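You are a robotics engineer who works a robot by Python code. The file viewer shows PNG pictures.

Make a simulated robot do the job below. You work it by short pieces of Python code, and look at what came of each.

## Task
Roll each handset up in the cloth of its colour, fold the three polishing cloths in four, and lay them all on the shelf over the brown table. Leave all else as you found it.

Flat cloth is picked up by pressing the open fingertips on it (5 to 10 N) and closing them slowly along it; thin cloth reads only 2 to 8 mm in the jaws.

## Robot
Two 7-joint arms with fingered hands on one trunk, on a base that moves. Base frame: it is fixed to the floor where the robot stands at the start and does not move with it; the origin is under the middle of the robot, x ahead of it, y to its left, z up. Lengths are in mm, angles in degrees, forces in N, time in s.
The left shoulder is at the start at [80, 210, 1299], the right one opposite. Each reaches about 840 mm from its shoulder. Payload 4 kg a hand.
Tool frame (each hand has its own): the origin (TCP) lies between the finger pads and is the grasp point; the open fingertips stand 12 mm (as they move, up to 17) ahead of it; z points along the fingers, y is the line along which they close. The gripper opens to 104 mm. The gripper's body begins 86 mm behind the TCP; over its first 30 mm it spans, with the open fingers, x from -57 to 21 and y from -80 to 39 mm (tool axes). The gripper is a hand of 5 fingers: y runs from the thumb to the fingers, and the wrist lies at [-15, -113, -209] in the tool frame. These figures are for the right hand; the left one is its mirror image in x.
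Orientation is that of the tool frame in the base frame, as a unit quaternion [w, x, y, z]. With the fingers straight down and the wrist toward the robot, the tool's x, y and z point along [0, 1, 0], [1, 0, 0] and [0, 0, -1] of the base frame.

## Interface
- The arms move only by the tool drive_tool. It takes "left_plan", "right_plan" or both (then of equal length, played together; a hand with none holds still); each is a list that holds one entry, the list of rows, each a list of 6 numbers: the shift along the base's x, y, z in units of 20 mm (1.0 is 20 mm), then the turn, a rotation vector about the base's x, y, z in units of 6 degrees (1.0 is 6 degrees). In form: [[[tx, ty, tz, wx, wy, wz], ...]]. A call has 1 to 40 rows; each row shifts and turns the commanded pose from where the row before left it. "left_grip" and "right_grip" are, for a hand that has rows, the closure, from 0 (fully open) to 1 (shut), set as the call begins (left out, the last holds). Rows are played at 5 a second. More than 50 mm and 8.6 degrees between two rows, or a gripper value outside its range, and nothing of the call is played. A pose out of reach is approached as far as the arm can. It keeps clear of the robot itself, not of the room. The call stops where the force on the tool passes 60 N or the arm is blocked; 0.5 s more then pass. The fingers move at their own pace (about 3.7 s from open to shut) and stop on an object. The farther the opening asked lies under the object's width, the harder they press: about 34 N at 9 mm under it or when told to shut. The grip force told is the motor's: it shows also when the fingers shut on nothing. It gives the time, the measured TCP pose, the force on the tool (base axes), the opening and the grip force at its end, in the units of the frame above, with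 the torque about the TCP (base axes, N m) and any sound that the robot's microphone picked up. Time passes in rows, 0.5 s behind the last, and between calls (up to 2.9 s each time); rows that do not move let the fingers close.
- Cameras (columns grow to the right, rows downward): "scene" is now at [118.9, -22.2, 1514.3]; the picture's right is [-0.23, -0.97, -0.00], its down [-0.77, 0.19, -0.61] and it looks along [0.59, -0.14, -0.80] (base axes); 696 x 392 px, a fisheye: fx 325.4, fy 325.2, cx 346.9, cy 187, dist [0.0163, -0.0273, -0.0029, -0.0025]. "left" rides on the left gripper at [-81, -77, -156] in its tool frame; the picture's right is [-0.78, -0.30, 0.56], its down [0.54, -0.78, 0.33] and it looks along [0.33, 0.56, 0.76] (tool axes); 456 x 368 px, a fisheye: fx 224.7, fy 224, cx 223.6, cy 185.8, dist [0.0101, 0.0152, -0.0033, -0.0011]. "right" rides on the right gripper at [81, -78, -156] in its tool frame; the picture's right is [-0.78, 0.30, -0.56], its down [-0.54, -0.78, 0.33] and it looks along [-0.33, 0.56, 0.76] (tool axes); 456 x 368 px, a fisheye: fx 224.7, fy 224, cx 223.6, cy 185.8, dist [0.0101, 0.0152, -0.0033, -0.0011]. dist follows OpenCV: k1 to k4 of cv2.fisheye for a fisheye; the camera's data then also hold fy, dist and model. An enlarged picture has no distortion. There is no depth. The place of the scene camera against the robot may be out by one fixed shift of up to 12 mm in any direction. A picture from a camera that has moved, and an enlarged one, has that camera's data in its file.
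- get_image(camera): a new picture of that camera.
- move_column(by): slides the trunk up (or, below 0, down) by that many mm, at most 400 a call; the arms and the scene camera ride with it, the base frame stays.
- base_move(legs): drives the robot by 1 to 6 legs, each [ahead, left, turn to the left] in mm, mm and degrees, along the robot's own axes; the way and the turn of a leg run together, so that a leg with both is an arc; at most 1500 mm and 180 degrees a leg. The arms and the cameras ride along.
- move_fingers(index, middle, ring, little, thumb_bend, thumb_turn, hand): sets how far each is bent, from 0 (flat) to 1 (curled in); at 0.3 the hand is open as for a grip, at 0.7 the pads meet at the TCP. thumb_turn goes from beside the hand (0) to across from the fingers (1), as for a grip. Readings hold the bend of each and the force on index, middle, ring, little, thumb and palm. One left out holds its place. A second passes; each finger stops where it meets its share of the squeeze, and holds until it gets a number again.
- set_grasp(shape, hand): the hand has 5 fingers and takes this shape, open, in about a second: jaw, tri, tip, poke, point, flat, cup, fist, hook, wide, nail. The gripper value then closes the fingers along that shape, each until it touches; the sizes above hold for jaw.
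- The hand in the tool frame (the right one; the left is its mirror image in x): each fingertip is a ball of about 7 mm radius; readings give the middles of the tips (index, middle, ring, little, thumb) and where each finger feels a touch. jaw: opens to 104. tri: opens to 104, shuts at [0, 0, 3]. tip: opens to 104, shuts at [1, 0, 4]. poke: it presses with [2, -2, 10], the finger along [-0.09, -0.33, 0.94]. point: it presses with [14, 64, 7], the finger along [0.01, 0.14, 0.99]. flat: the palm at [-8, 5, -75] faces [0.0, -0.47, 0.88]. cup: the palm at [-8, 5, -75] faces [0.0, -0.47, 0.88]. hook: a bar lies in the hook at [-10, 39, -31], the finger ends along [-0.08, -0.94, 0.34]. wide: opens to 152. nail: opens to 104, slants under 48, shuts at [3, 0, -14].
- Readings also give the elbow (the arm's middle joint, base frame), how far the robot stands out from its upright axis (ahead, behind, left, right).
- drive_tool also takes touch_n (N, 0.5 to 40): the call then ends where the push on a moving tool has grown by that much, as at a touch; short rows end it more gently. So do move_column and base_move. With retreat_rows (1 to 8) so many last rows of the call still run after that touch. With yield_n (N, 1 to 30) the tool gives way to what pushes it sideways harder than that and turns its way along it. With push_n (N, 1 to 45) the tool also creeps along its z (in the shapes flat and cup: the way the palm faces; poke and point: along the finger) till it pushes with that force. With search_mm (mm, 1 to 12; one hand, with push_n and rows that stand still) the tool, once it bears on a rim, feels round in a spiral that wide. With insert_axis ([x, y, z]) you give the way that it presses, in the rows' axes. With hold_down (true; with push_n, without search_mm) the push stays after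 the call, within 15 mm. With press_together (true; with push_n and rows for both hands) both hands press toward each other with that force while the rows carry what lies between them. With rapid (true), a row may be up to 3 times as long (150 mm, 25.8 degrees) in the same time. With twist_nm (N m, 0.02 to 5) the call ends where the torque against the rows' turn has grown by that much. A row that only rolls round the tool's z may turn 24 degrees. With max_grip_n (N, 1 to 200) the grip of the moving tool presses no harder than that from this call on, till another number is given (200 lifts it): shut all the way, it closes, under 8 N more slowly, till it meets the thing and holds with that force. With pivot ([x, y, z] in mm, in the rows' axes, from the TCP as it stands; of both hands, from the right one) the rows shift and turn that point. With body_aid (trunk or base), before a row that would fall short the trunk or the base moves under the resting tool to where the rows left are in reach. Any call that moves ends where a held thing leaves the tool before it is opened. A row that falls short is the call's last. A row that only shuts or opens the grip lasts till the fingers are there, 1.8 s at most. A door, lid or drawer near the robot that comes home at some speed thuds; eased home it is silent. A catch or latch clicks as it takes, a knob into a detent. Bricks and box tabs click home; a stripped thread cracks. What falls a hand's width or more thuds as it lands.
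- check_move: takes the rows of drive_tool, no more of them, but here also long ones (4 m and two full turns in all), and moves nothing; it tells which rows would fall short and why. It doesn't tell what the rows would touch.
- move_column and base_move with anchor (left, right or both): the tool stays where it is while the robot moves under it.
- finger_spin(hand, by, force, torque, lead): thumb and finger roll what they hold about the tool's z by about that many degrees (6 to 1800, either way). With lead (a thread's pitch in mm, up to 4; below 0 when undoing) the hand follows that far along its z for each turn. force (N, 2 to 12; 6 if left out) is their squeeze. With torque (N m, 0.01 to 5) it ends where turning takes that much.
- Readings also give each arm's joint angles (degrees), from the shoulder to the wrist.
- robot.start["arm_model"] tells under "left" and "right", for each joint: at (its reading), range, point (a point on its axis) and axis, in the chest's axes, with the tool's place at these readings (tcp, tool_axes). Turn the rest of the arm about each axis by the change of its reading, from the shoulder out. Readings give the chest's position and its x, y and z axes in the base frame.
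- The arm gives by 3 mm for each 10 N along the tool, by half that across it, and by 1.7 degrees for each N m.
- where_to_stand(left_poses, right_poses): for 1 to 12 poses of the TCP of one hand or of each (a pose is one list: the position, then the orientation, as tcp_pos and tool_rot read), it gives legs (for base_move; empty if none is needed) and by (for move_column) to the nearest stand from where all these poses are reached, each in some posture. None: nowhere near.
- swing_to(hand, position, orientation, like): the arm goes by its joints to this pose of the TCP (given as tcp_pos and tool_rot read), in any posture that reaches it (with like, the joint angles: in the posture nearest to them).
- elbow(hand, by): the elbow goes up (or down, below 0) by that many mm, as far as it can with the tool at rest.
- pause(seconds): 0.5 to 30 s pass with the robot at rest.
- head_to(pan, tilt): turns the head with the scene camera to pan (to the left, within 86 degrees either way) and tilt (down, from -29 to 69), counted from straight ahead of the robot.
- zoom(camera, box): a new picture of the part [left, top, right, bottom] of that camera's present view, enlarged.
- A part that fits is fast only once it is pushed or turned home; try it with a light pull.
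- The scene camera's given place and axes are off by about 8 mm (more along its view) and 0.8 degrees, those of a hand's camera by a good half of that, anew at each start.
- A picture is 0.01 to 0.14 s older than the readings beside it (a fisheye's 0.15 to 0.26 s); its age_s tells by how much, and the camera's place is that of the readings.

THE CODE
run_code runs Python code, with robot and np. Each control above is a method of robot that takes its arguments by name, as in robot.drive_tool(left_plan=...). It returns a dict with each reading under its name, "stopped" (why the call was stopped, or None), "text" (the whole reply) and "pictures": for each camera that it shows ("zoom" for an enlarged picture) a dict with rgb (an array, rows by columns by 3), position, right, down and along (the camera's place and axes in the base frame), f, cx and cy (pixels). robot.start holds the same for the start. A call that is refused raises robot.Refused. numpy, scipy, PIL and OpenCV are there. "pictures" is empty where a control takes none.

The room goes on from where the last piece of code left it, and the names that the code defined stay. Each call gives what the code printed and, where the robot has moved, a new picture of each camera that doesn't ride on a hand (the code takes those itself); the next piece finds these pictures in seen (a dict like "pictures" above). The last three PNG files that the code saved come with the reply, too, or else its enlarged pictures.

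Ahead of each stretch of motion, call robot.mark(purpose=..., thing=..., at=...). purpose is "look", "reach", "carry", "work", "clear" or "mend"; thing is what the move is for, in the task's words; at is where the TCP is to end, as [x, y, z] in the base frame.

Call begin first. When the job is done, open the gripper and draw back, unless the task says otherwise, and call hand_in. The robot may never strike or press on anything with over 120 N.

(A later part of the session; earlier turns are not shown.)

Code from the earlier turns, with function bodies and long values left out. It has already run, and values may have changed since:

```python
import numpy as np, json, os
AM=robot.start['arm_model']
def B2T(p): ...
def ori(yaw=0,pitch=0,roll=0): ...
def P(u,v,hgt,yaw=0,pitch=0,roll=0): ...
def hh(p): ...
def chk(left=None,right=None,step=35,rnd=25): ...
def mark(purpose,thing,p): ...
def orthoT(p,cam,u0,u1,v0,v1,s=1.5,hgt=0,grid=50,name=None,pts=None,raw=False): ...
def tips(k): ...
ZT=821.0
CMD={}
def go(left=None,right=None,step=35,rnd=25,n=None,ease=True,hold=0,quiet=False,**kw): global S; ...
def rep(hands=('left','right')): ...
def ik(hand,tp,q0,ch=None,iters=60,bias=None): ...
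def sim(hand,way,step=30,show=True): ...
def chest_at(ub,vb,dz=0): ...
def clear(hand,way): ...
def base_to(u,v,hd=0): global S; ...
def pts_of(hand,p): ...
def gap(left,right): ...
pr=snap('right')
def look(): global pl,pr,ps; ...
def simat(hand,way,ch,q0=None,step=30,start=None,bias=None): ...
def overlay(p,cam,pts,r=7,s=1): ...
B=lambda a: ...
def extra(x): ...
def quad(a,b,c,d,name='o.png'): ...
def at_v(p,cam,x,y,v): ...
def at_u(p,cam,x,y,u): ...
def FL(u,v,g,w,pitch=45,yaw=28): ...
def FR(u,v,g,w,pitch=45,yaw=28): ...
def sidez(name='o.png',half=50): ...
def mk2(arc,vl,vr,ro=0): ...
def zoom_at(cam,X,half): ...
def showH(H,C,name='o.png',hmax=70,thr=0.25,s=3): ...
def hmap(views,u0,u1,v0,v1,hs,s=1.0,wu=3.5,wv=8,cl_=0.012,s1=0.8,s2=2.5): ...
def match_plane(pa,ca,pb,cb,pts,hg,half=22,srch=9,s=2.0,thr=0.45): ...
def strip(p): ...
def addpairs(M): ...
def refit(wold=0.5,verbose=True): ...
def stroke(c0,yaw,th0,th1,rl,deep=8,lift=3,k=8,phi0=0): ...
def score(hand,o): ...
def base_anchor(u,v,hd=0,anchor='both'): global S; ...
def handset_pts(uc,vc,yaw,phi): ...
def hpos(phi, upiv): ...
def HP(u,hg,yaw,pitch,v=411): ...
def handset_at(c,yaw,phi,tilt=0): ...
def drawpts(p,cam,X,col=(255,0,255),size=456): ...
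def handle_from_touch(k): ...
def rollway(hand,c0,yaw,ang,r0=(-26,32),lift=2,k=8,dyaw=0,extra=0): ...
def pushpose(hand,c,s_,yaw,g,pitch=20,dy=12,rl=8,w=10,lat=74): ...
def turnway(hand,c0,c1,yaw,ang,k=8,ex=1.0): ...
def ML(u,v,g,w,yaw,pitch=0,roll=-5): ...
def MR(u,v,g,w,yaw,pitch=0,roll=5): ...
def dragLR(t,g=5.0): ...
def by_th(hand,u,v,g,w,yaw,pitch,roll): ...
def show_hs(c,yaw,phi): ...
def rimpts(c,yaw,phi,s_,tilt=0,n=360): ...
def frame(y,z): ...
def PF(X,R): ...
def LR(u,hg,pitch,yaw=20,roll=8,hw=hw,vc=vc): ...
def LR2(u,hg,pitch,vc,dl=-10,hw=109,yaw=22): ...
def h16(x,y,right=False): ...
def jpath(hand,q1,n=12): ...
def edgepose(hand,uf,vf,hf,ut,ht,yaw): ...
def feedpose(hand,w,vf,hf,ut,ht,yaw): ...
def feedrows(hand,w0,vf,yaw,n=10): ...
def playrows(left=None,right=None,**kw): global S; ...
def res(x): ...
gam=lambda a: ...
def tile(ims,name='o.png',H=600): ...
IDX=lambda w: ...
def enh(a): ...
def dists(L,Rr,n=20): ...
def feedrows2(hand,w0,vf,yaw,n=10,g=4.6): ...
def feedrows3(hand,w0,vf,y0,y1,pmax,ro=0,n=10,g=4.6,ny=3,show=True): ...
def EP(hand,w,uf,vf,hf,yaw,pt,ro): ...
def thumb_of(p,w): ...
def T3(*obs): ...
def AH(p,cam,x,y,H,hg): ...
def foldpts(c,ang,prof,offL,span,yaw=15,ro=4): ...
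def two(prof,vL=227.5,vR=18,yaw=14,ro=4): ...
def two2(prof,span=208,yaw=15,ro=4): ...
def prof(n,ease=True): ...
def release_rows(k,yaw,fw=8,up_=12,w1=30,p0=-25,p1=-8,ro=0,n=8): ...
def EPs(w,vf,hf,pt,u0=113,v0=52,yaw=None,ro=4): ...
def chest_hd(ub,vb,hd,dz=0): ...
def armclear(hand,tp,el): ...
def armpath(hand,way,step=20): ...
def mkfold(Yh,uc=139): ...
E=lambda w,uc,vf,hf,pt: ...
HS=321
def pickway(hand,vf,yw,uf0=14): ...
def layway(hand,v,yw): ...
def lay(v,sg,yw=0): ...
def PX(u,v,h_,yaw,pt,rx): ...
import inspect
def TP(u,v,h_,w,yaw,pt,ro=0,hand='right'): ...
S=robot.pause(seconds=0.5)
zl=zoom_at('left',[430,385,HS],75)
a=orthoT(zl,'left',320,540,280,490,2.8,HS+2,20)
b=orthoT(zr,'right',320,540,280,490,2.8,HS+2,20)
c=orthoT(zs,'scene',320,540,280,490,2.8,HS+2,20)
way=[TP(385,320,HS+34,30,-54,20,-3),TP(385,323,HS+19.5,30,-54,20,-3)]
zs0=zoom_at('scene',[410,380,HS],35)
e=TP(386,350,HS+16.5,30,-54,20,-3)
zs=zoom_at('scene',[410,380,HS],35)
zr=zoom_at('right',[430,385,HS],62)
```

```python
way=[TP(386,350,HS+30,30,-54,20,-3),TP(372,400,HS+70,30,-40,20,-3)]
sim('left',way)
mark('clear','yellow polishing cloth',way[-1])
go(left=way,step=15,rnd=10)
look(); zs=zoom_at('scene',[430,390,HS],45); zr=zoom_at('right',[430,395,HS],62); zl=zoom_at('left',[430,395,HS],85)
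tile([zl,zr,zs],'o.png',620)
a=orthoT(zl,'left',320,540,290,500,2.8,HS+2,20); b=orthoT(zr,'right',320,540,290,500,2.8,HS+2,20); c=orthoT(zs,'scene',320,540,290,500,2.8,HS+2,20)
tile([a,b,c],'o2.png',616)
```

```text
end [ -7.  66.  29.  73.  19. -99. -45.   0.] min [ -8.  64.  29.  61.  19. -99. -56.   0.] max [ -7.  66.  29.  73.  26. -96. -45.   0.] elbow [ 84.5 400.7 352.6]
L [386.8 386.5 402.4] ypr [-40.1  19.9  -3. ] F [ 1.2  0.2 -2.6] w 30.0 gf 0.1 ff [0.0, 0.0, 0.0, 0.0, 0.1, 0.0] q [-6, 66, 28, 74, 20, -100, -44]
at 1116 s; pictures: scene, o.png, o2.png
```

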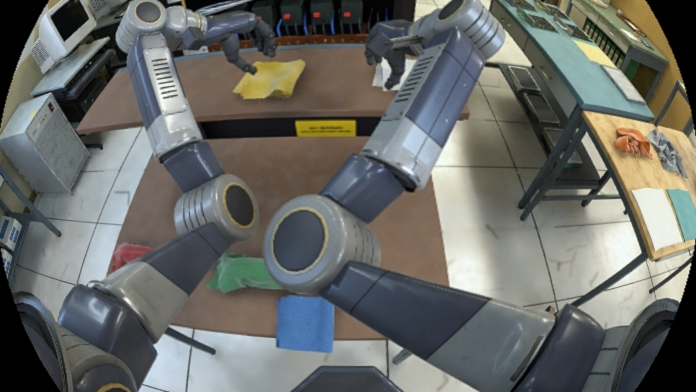

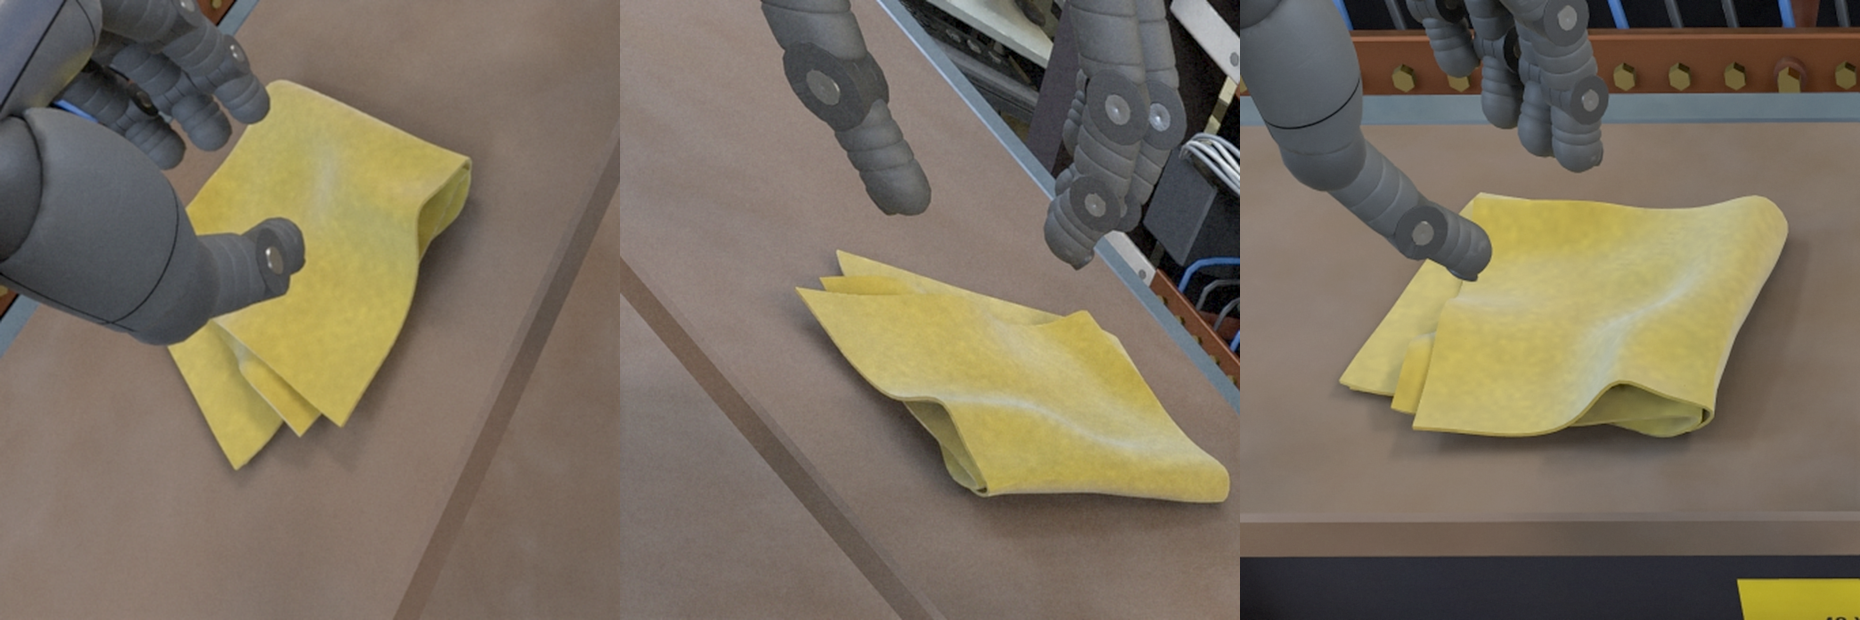

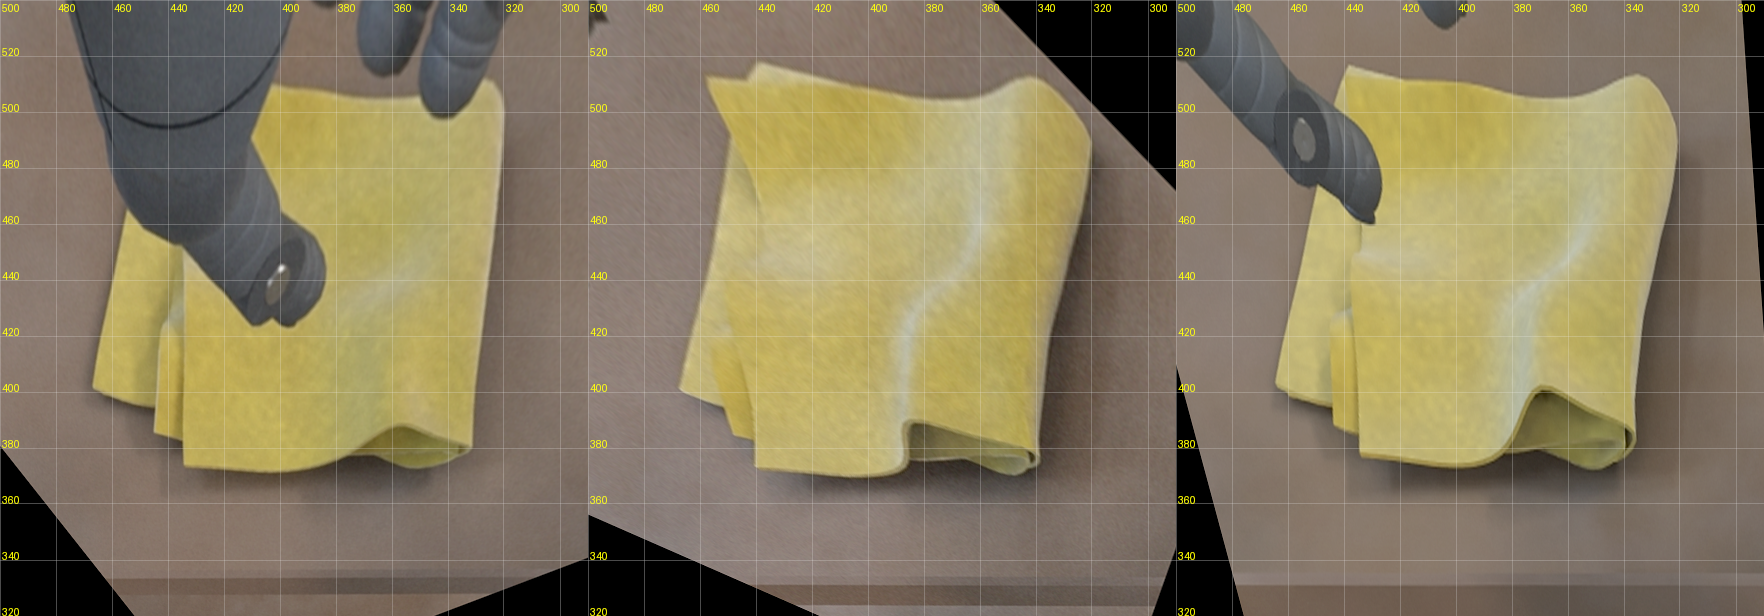

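```python
mark('reach','blue polishing cloth',P(183,413,382))
base_to(-448,480)
rep()
look(); zs=zoom_at('scene',[30,320,0],55)
a=orthoT(zs,'scene',-70,150,220,420,3,3,20)
tile([zs,a],'o.png',660)
```

```text
base None [-448.8  478.6   -0.1] None
L [199.8 635.3 402.4] ypr [-40.   20.1  -3.2] F [ 0.2 -1.  -1.8] w 30.0 gf 0.1 ff [0.0, 0.1, 0.0, 0.0, 0.1, 0.0] q [-6, 66, 28, 74, 20, -100, -44]
R [182.9 413.6 382.4] ypr [24.9 17.7 -0. ] F [ 2.  -0.9  0.8] w 45.6 gf 0.0 ff [0.0, 0.0, 0.0, 0.1, 0.1, 0.0] q [-47, 77, 64, 88, -30, -82, -52]
at 1118 s; pictures: scene, o.png
```

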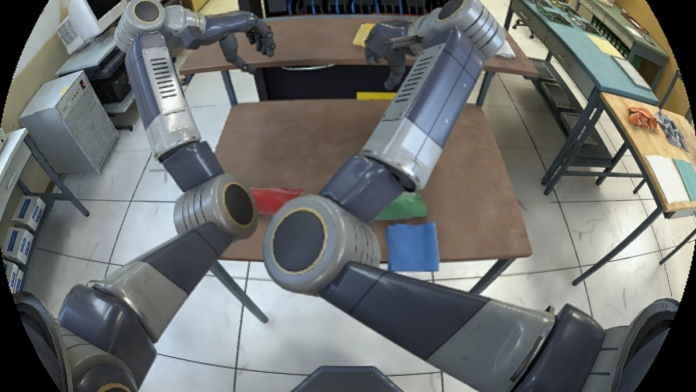

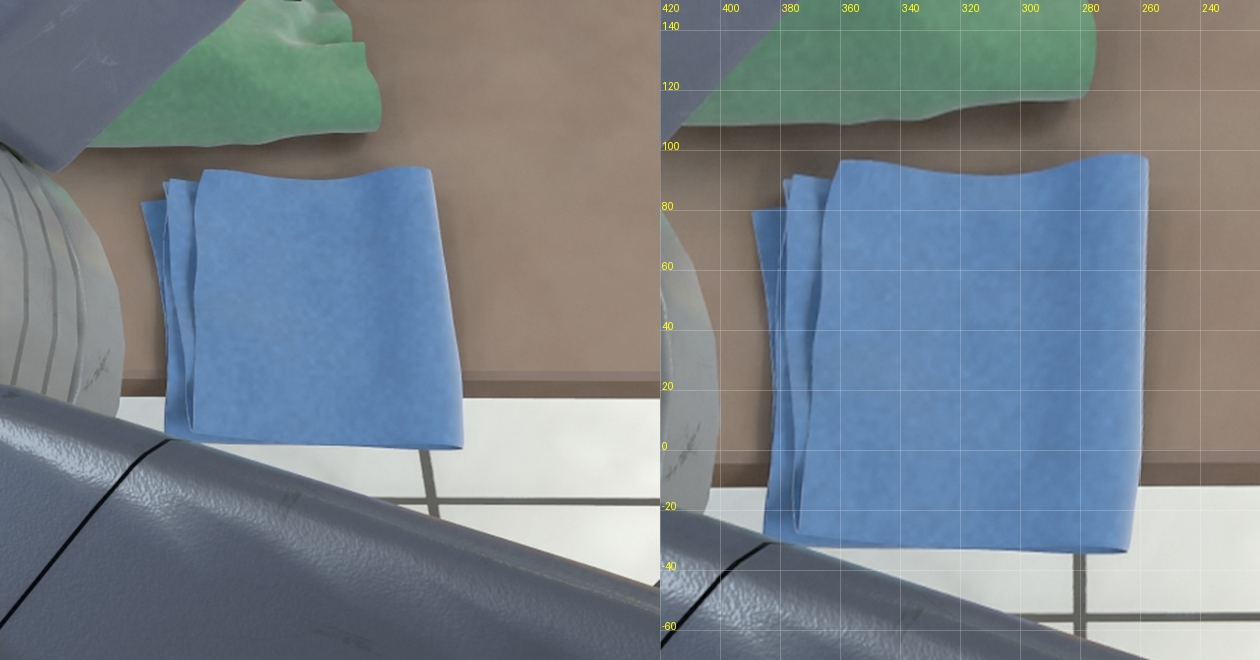

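```python
VF=311
pre=EP('right',46,-22,VF,30,0,45,0); at_=EP('right',46,4,VF,10.5,0,45,0)
wayR=[P(90,370,290,12,28,0),P(-30,330,130,3,42,0),pre]
o=sim('right',wayR+[at_]); print(o[::3].round())
Lw=[P(120,560,200,-50,30,0)]
sim('left',Lw); gap(Lw,wayR); chk(left=Lw,right=wayR)
print(hh(S['right_elbow'] if False else B2T(S['right_elbow'])) if 'B2T' in globals() else S['right_elbow'])
```

```text
end [-107.   35.  147.   76.  108.  -48. -146.   58.] min [-107.   35.   64.   76.  -29.  -82. -146.    0.] max [-47.  77. 147. 122. 108. -41. -52. 105.] elbow [-430.4  445.1  258.6]
[[ -47.   77.   64.   88.  -29.  -82.  -52.    0.]
 [ -58.   65.   73.  106.  -20.  -76.  -54.    0.]
 [ -78.   48.   93.  120.   -1.  -61.  -53.    0.]
 [-107.   43.  128.  121.   30.  -41.  -68.    0.]
 [-107.   52.  147.  111.   76.  -47. -115.   45.]
 [-107.   45.  147.   92.   97.  -51. -136.  104.]
 [-107.   35.  147.   76.  108.  -48. -146.   58.]]
end [-24.  26.  40.  88.  44. -78. -65.   0.] min [ -24.   26.   28.   73.   20. -100.  -65.    0.] max [ -6.  66.  40.  88.  44. -78. -44.   0.] elbow [-263.   630.3  216.1]
hand gap min 172 at 0 end 304
every row is in reach
left fingertips at the last pose, as now bent (base frame): [[1037.0, -50.0, 1029.0], [1047.0, -64.0, 1029.0], [1059.0, -76.0, 1033.0], [1071.0, -85.0, 1044.0], [1072.0, -31.0, 1007.0]]
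right fingertips at the last pose, as now bent (base frame): [[832.0, 112.0, 851.0], [815.0, 113.0, 851.0], [799.0, 116.0, 854.0], [785.0, 124.0, 864.0], [829.0, 156.0, 808.0]]
[-182.9  492.8  416. ]
at 1118 s; pictures: scene
```

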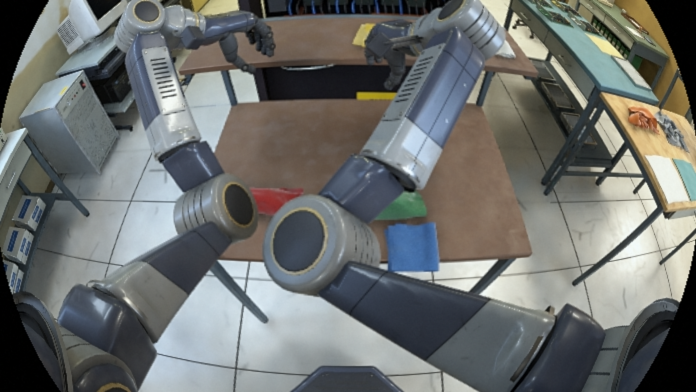

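```python
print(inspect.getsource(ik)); 
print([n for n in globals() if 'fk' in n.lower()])
pre2=EP('right',46,-30,VF,75,0,43,0)
for q0 in ([-20,10,10,90,0,-20,0],[-10,20,20,80,0,0,0],[10,0,0,90,0,0,0]):
    q,e,el=ik('right',pre2,q0,iters=200); print(np.round(q),round(e,1),el)
print([ (j['range']) for j in robot.start['arm_model']['right']['joints']] if 'joints' in robot.start['arm_model']['right'] else robot.start['arm_model']['right'].keys())
```

```text
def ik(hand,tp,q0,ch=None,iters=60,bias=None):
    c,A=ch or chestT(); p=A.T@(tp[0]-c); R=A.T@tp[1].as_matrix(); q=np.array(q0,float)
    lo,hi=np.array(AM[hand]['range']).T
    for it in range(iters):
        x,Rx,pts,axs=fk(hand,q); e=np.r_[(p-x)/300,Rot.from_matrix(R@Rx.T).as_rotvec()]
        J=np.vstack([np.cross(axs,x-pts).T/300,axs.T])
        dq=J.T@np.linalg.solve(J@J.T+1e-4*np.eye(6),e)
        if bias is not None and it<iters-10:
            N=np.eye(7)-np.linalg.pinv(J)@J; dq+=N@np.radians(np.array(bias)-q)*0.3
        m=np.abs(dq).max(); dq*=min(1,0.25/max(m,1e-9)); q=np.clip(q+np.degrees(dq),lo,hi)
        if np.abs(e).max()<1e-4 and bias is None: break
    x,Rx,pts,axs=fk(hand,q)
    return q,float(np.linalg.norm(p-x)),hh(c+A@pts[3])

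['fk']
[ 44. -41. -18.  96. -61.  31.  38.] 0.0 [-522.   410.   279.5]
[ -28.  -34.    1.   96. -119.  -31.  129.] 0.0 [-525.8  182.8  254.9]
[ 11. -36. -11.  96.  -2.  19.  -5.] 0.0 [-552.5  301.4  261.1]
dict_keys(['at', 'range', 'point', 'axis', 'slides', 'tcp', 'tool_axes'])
at 1118 s; pictures: none, as the robot has not moved
```

```python
wayR=[P(90,350,290,10,28,0),P(-30,325,130,2,42,0),pre]
mark('reach','blue polishing cloth',at_)
go(right=wayR,step=30,rnd=40,right_grip=1-46/104)
print(tips('right'), hh(B2T(S['right_elbow'])))
look(); zr=zoom_at('right',[-10,325,0],70); tile([pr,zr],'o.png',700)
```

```text
R [-45.6 320.3  11.3] ypr [-0.  44.9  0.1] F [ 0.8 -1.   1.6] w 45.6 gf 0.0 ff [0.1, 0.0, 0.0, 0.0, 0.0, 0.0] q [26, -31, -15, 82, -23, 30, 11]
[[-21.8 325.6  30.2]
 [-22.2 309.3  29.9]
 [-23.6 292.4  33. ]
 [-31.1 277.7  43.2]
 [-65.8 320.2 -12.8]] [-523.   337.2  247. ]
at 1124 s; pictures: scene, o.png
```

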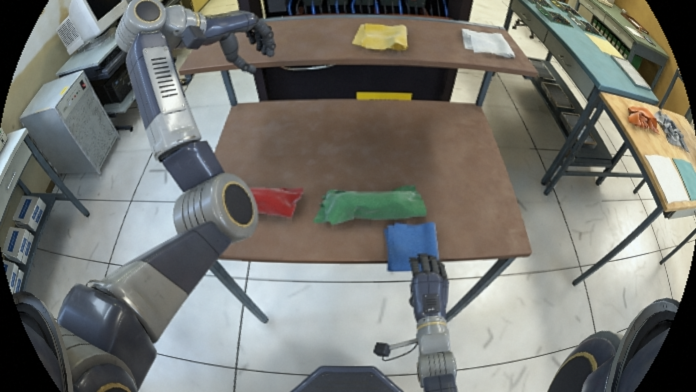

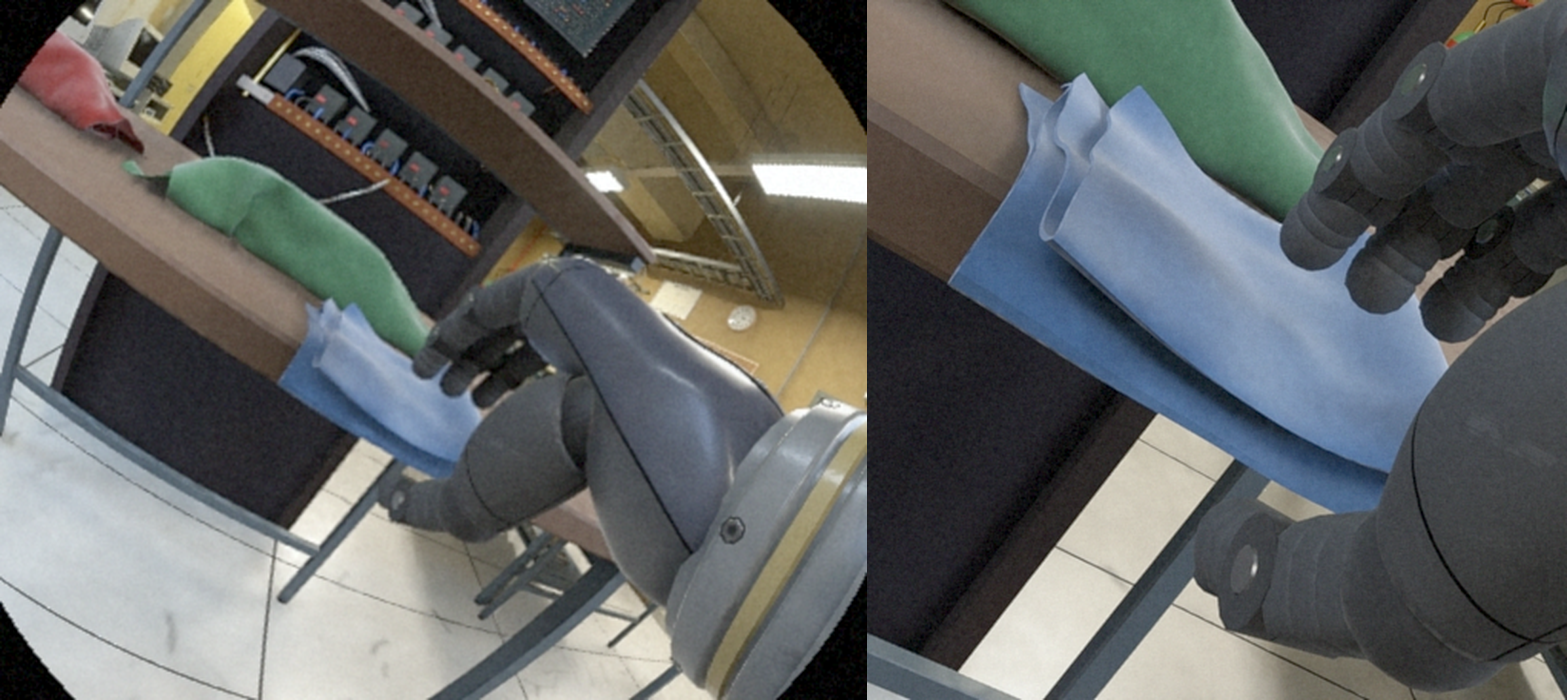

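```python
print(zr['rgb'].shape, int(pr['rgb'].shape[1]*700/pr['rgb'].shape[0]))
print(T3((zr,'right',950-867,282,700),(zs,'scene',166,439,660)))
print(T3((zr,'right',1045-867,238,700),(zs,'scene',192,430,660)))
print(T3((zr,'right',1142-867,86,700),(zs,'scene',205,170,660)))
print(T3((zr,'right',1020-867,84,700),(zs,'scene',141,202,660)))
go(right=[EP('right',46,-10,VF,15,0,45,0),at_],step=10,rnd=8)
print(tips('right'))
look(); zr=zoom_at('right',[-10,325,0],60); tile([zr],'o.png',700)
```

```text
(456, 456, 3) 867
(array([-23.2, 381.4, -16.3]), array([1.6, 1.6]))
(array([-26.4, 372.5,   1.6]), array([1.6, 1.6]))
(array([ 87.5, 358.9,  17.8]), array([2.7, 2.7]))
(array([ 81.6, 386.8,  -0.3]), array([2.1, 2.1]))
R [-19.9 321.2  -8.3] ypr [ 0.1 44.9  0.1] F [-2.   1.4  1.8] w 46.0 gf 0.1 ff [0.1, 0.0, 0.0, 0.1, 0.0, 0.1] q [30, -26, -19, 76, -21, 31, 9]
[[  3.9 326.5  10.6]
 [  3.6 310.2  10.2]
 [  2.1 293.3  13.4]
 [ -5.3 278.6  23.6]
 [-40.1 321.1 -32.4]]
at 1126 s; pictures: scene, o.png
```

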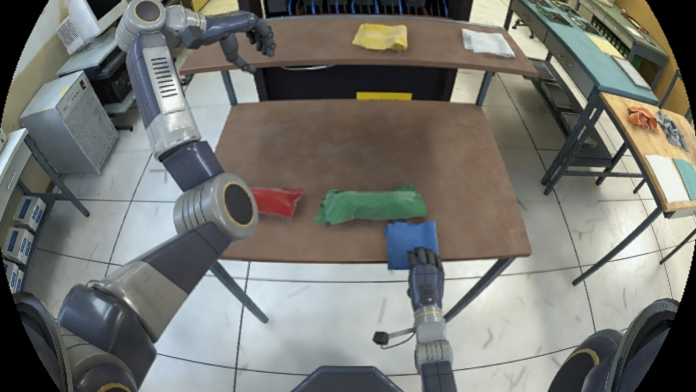

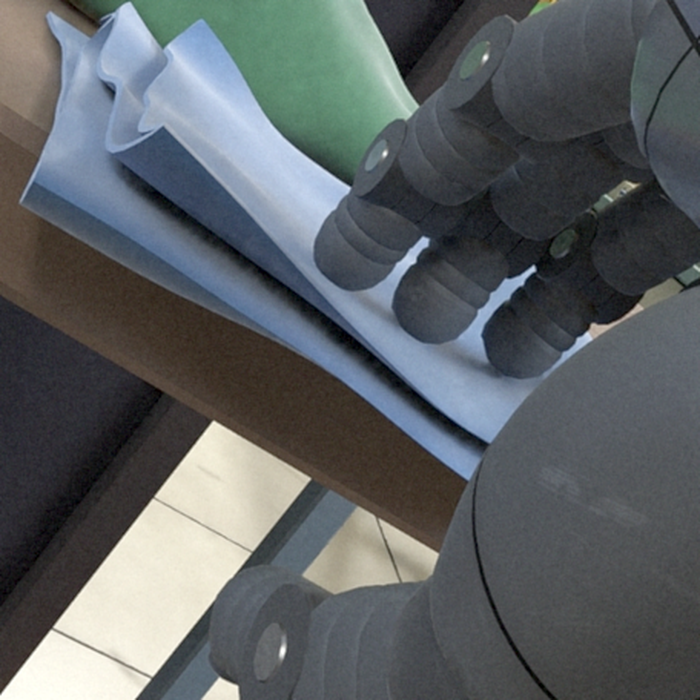

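```python
zs=zoom_at('scene',[20,325,0],40)
a=orthoT(zs,'scene',-60,130,230,420,3.5,0,10)
tile([zs,a],'o.png',665)
for (x,y) in ((22,203),(200,308),(330,375),(470,477)):
    print([AH(zr,'right',x,y,700,hg).round(1) for hg in (-12,-6,0)])
```

```text
[array([ -1.4, 376.8, -12. ]), array([-21.3, 379.3,  -6. ]), array([-41.2, 381.8,   0. ])]
[array([  0.9, 344.1, -12. ]), array([-19.2, 350.2,  -6. ]), array([-39.4, 356.3,   0. ])]
[array([  7.9, 315.8, -12. ]), array([-13. , 325.1,  -6. ]), array([-33.9, 334.3,   0. ])]
[array([  0.2, 286.1, -12. ]), array([-19.9, 298.6,  -6. ]), array([-40. , 311.2,   0. ])]
at 1126 s; pictures: o.png
```

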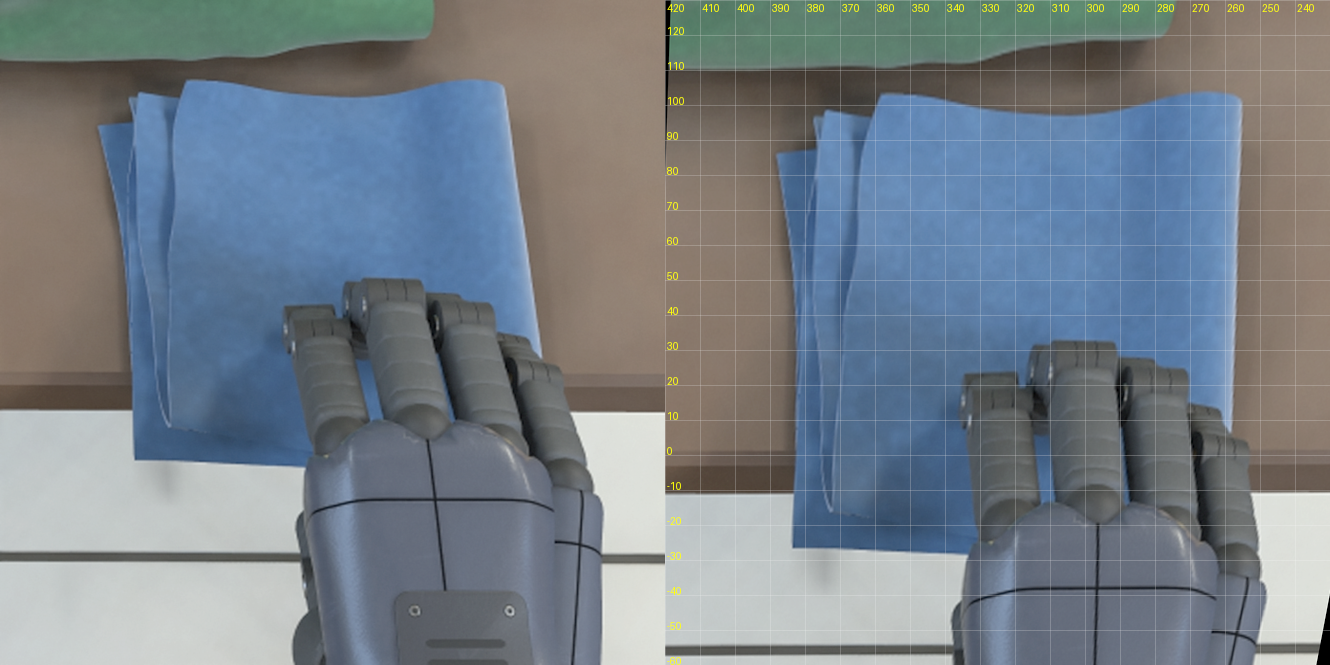

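```python
sched=[(40.4,4,10,45),(34.8,3,10,45),(29.2,2,10,45),(23.6,0.5,10,45),(18,-1.5,10,44),(12.4,-4,10,43),(6.8,-6,11.5,42),(4,-7,12.5,41)]+[(4,-7,14,40)]*4
rows=[EP('right',w_,uf,VF,hf,0,pt_,0) for w_,uf,hf,pt_ in sched]
playrows(right=rows,right_grip=1,max_grip_n=9)
print(tips('right'))
look(); zr=zoom_at('right',[-10,330,5],45); zs=zoom_at('scene',[20,325,0],40); tile([zr,zs],'o.png',700)
```

```text
R [-16.6 321.1  11.4] ypr [-0.2 40.2  0.2] F [ 2.  -0.5 -0.6] w 0.0 gf 9.5 ff [0.1, 0.0, 0.0, 0.0, 0.1, 0.0] q [26, -27, -19, 85, -23, 18, 12]
[[-11.5 327.   10.5]
 [ -8.8 310.    9.9]
 [-16.2 292.9  10.1]
 [-22.9 277.6  21.2]
 [-21.1 321.1   1.1]]
at 1128 s; pictures: scene, o.png
```

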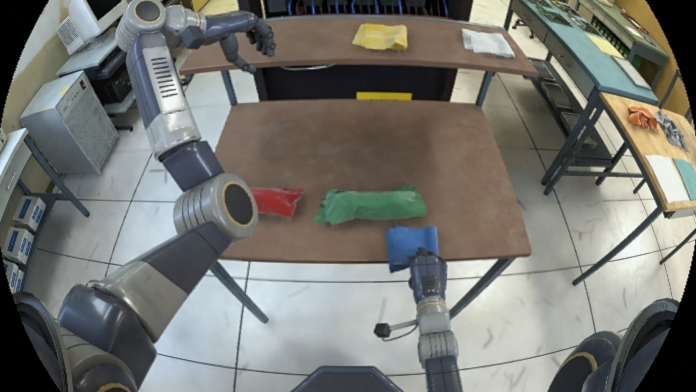

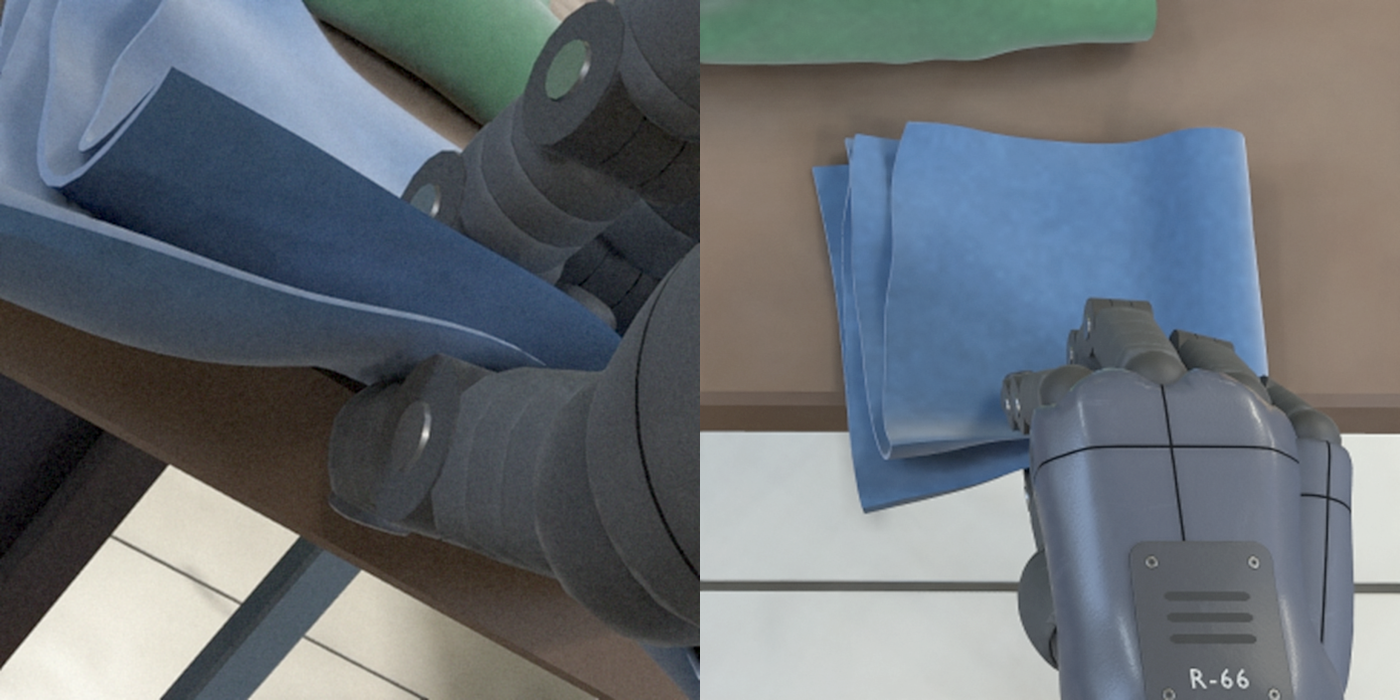

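```python
lift=[P(-22,321,70,0,38,0),P(-10,315,190,0,36,0),P(60,290,370,0,35,0),P(105,275,468,0,35,0)]
o=sim('right',lift); print(o[::4].round()); chk(right=lift)
ch=chest_at(-262,460)
def IP(u,v,h_,yaw,ro,yf,pt=0):
    R=ori(yaw,pt,ro); return (np.array([u,v,ZT+h_])-R.apply([-6.4,yf,3.5]),R)
for yw in (-100,-110):
  for ro in (-35,35):
    tp=IP(382,415,HS+9,yw,ro,20); wr=hh(tp[0]+tp[1].apply([15,-113,-209]))
    o=simat('left',[tp],ch,start=P(387,617,402,-40,20,-3)); print(yw,ro,wr.round(),o[-1].round(),o[:,7].max().round())
print(AM['left']['range'])
```

```text
end [  2.  48.  -0. 119.   2. -95.  -0.   0.] min [ -2. -31. -19.  85. -24. -95.  -0.   0.] max [ 26.  48.  -0. 133.   2.  18.  17.   0.] elbow [-156.4  259.8  277.6]
[[ 26. -27. -19.  85. -23.  18.  11.   0.]
 [ 12. -31. -14. 109. -24.  -5.  17.   0.]
 [ -1. -20.  -7. 128. -14. -36.  11.   0.]
 [ -0.   9.  -3. 132.  -4. -69.   3.   0.]
 [  2.  41.  -1. 123.   1. -92.   0.   0.]]
every row is in reach
right fingertips at the last pose, as now bent (base frame): [[778.0, -19.0, 1287.0], [761.0, -19.0, 1287.0], [745.0, -11.0, 1288.0], [730.0, -5.0, 1300.0], [773.0, -6.0, 1279.0]]
-100 -35 [542. 522. 492.] [  9. 124.  21.   2.  23. -84. -81. 410.  75. 705. 645.] 410.0
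-100 35 [302. 564. 516.] [-17.  63.   9.  61.  29. -90. -93.   0.  63. 592. 337.] 0.0
-110 -35 [558. 492. 492.] [ 10. 124.  16.   2.  21. -78. -92. 444.  74. 711. 645.] 444.0
-110 35 [329. 576. 516.] [ -15.   67.   10.   52.   33.  -93. -103.    0.   76.  598.  357.] 0.0
[[-107.0, 107.0], [-66.0, 124.0], [-147.0, 147.0], [2.0, 147.0], [-164.0, 164.0], [-115.0, 115.0], [-172.0, 172.0]]
at 1128 s; pictures: scene
```

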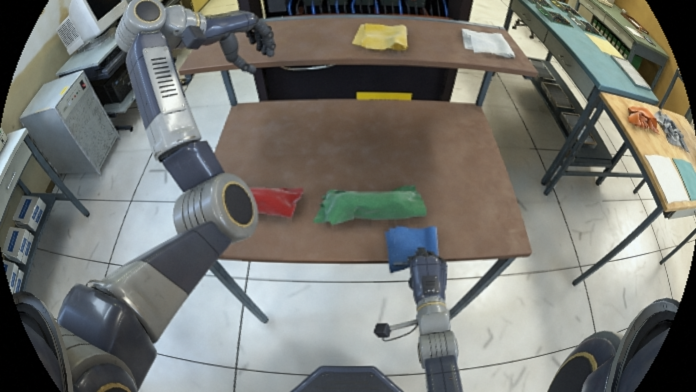

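```python
mark('carry','blue polishing cloth',P(385,272,HS+14))
go(right=lift,step=26,rnd=40)
look(); zr=zoom_at('right',[115,275,420],95); zs=zoom_at('scene',[115,275,430],50); zl=zoom_at('left',[115,275,420],45); tile([zl,zr,zs],'o.png',600)
```

```text
R [106.  272.9 467.8] ypr [ 0.1 35.   0.3] F [-1.1  0.7 -0.1] w 0.0 gf 9.1 ff [0.1, 0.0, 0.0, 0.0, 0.2, 0.1] q [4, 48, -1, 120, 3, -95, 1]
at 1134 s; pictures: scene, o.png
```

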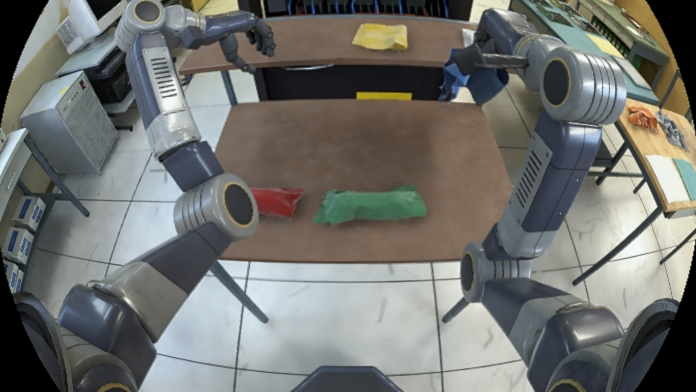

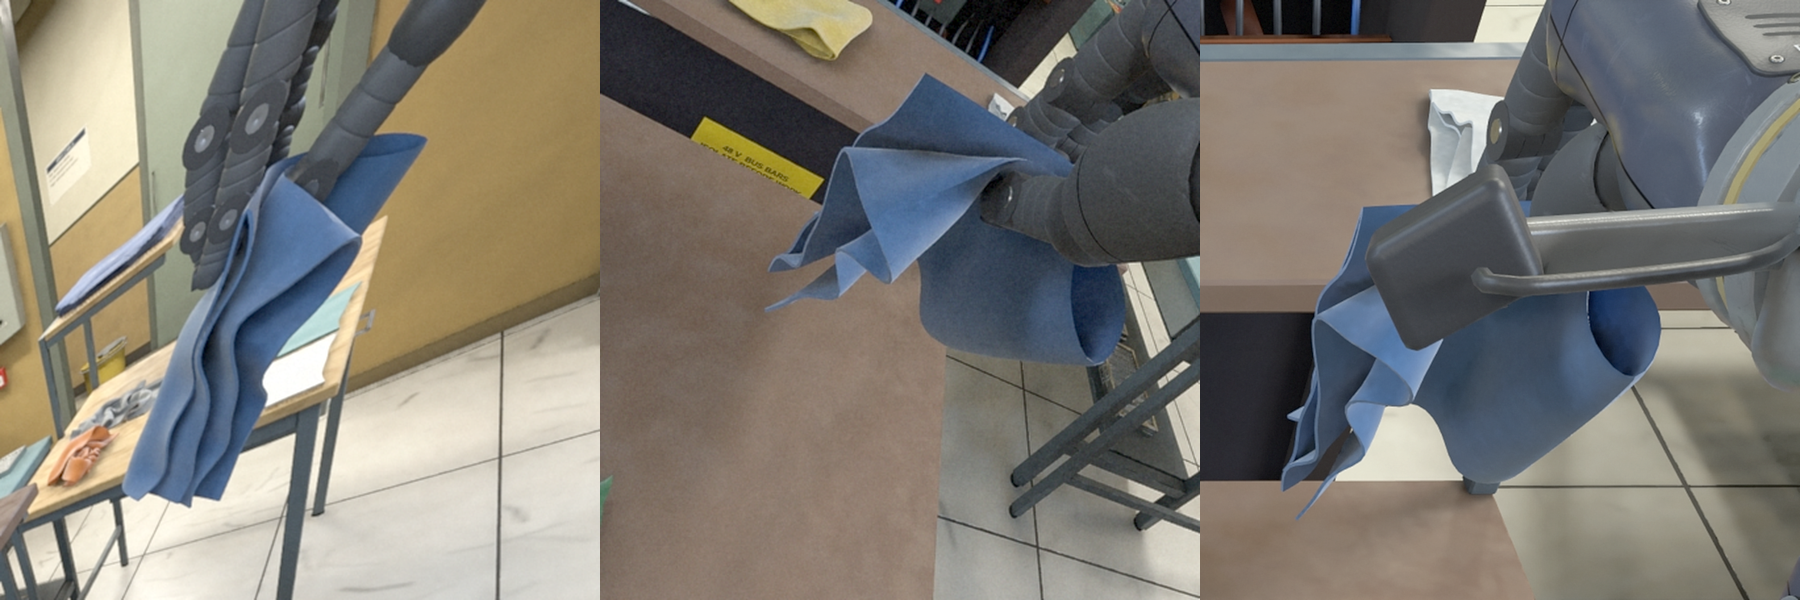

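```python
base_to(-262,460); rep()
look(); zs=zoom_at('scene',[430,390,HS],45); zl=zoom_at('left',[430,395,HS],60); zr=zoom_at('right',[430,395,HS],60)
tile([zl,zr,zs],'o.png',620)
a=orthoT(zl,'left',320,540,290,500,2.8,HS+2,20); b=orthoT(zr,'right',320,540,290,500,2.8,HS+2,20); c=orthoT(zs,'scene',320,540,290,500,2.8,HS+2,20)
tile([a,b,c],'o2.png',616)
```

```text
base None [-261.   455.5    0.1] None
L [386.6 617.5 402.6] ypr [-39.9  20.   -3.2] F [-0.2 -0.3 -2.2] w 30.0 gf 0.0 ff [0.1, 0.1, 0.0, 0.0, 0.0, 0.0] q [-6, 66, 28, 74, 20, -100, -44]
R [293.3 256.7 467.5] ypr [ 0.2 35.1  0.3] F [0.3 1.4 0. ] w 0.0 gf 8.9 ff [0.0, 0.0, 0.0, 0.0, 0.0, 0.1] q [4, 48, -2, 120, 3, -95, 1]
at 1137 s; pictures: scene, o.png, o2.png
```

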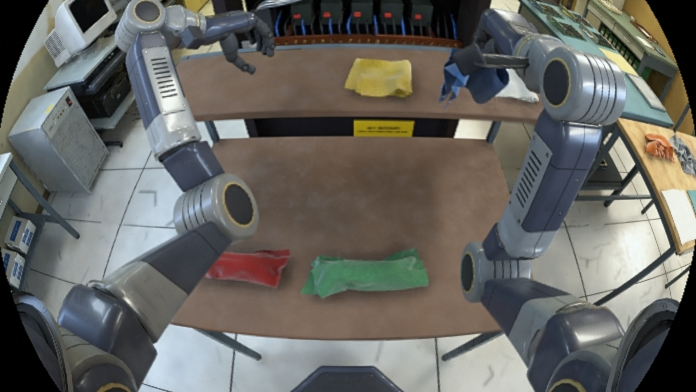

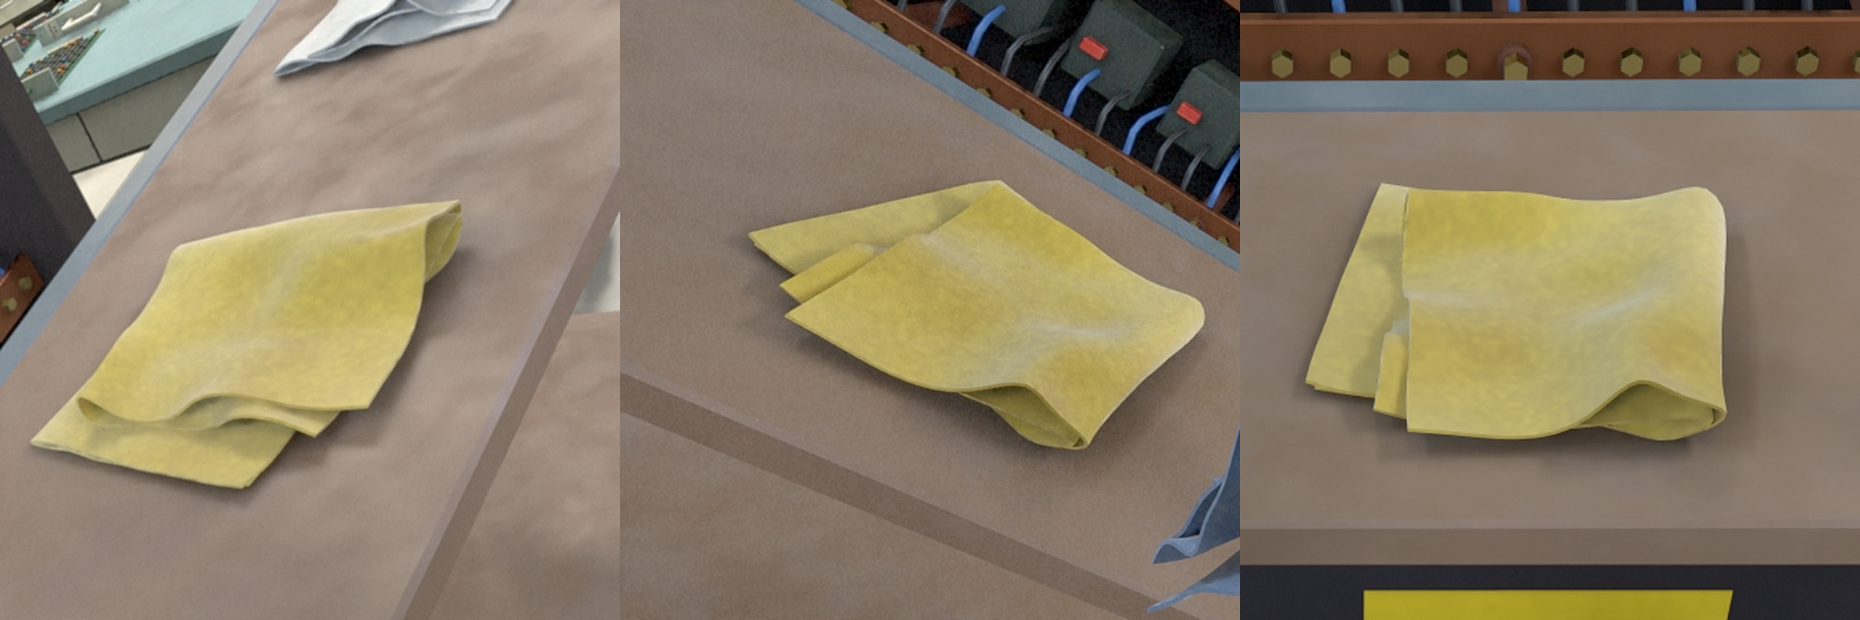

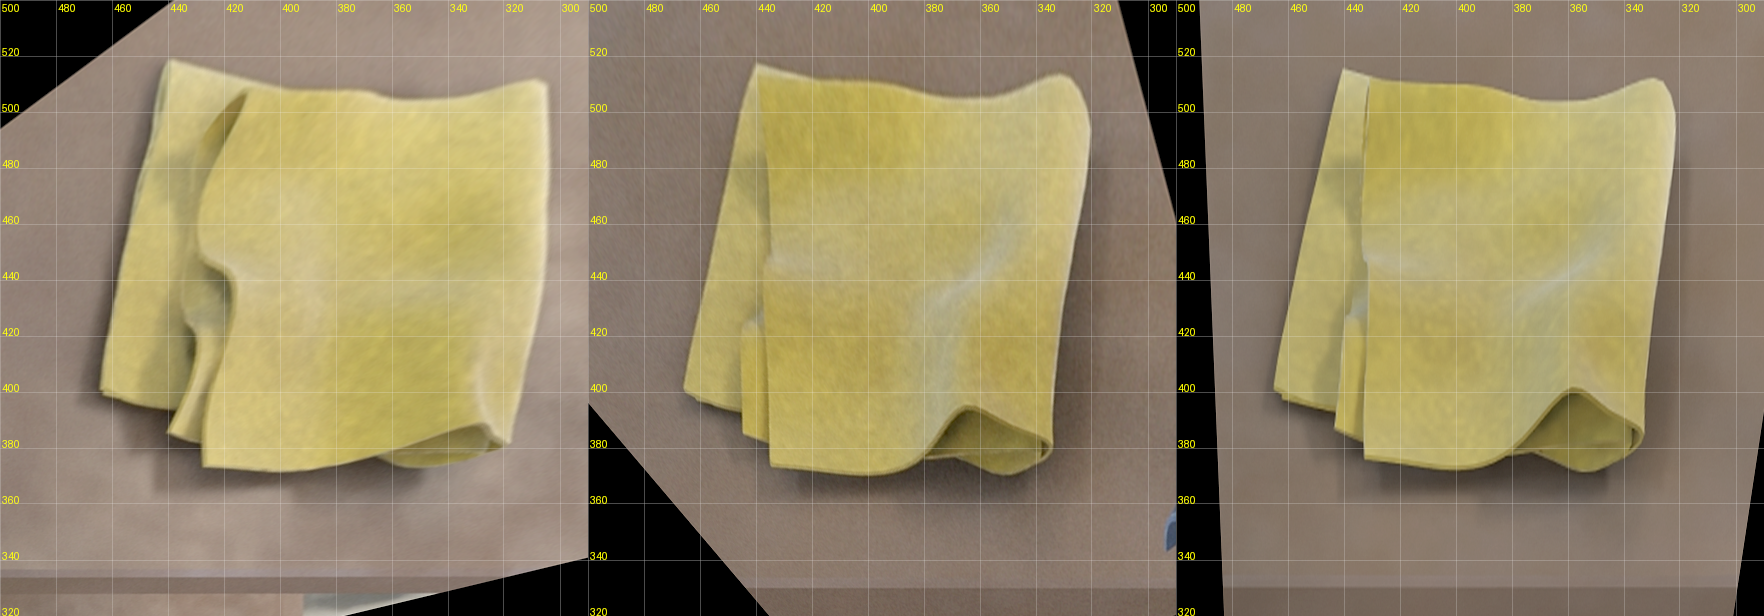

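```python
ft=np.array(S['left_fingertips']); print(ft)
def IP(u,v,h_,yaw,ro,pt):
    R=ori(yaw,pt,ro); return (np.array([u,v,ZT+h_])-R.apply(ft[0]),R)
for pt_ in (2,3,4):
    tp=IP(381,418,HS+8.5,-113,30,pt_); print(pt_,np.array([hh(tp[0]+tp[1].apply(t)) for t in ft]).round(1).tolist())
tp=IP(381,418,HS+26,-113,30,3)
way=[P(390,520,HS+70,-85,10,18),tp]
sim('left',way); gap(way,[CMD['right']]); clear('left',way+[IP(381,418,HS+8,-113,30,3)]); chk(left=way)
```

```text
[[ -6.5  22.3   3. ]
 [ 10.4  21.6   3.7]
 [ 27.9  22.6  -0.5]
 [ 41.6  23.9 -12.6]
 [ -0.1 -22.5   3.1]]
2 [[381.0, 418.0, 329.5], [395.2, 413.0, 337.3], [407.0, 407.4, 349.7], [412.1, 404.5, 367.1], [403.7, 457.1, 331.0]]
3 [[381.0, 418.0, 329.5], [395.2, 413.2, 337.3], [407.1, 407.7, 349.7], [412.3, 405.1, 367.1], [403.7, 457.1, 330.3]]
4 [[381.0, 418.0, 329.5], [395.3, 413.3, 337.3], [407.2, 408.1, 349.7], [412.6, 405.7, 367.1], [403.7, 457.2, 329.5]]
end [ -13.   73.   12.   43.   35.  -97. -104.    0.] min [ -13.   66.   12.   43.   20. -102. -104.    0.] max [ -6.  73.  28.  73.  35. -97. -44.   0.] elbow [ 94.9 601.3 388.4]
hand gap min 164 at 30 end 164
left clear (shelf, table): {'wrist': (140, 461), 'cam': (89, 400), 'neck': (108, 429), 'back': (58, 379), 'fing': (29, 350)}
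every row is in reach
left fingertips at the last pose, as now bent (base frame): [[903.0, -296.0, 1167.0], [897.0, -309.0, 1176.0], [891.0, -320.0, 1188.0], [888.0, -326.0, 1205.0], [941.0, -320.0, 1169.0]]
at 1137 s; pictures: scene
```

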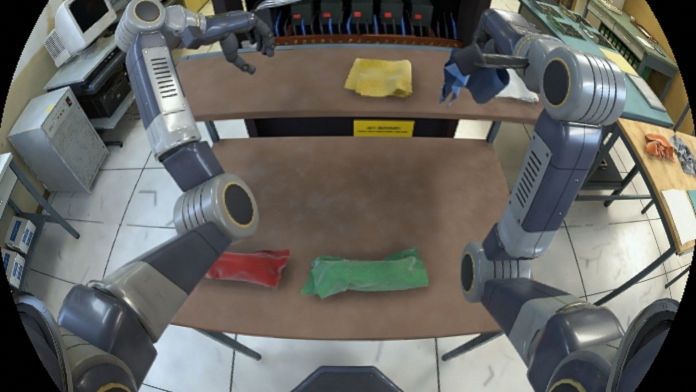

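```python
tp=IP(381,418,HS+17,-113,30,3)
mark('mend','yellow polishing cloth',tp)
go(left=[P(390,520,HS+70,-85,10,18),IP(381,420,HS+36,-113,30,3),tp],step=25,rnd=15)
go(left=[IP(381,418,HS+7,-113,30,3)],n=6,ease=False,touch_n=5)
print(tips('left'))
look(); zs=zoom_at('scene',[400,425,HS],30); zl=zoom_at('left',[400,425,HS],60); zr=zoom_at('right',[400,425,HS],45)
tile([zl,zr,zs],'o.png',620)
```

```text
L [393.2 438.8 343.4] ypr [-112.9    3.    30.1] F [ 0.2 -0.4 -1.4] w 30.0 gf 0.0 ff [0.0, 0.1, 0.0, 0.0, 0.0, 0.0] q [-13, 72, 11, 44, 36, -97, -104]
L [393.2 438.2 334.6] ypr [-113.     3.1   30.2] F [1.1 0.1 1.6] w 30.0 gf 0.1 ff [0.0, 0.0, 0.0, 0.1, 0.1, 0.0] q [-13, 71, 11, 45, 36, -96, -105]
[[382.6 418.5 329.9]
 [394.8 414.2 337.8]
 [406.6 408.8 350.3]
 [411.8 406.3 367.7]
 [403.2 458.2 330.7]]
at 1143 s; pictures: scene, o.png
```

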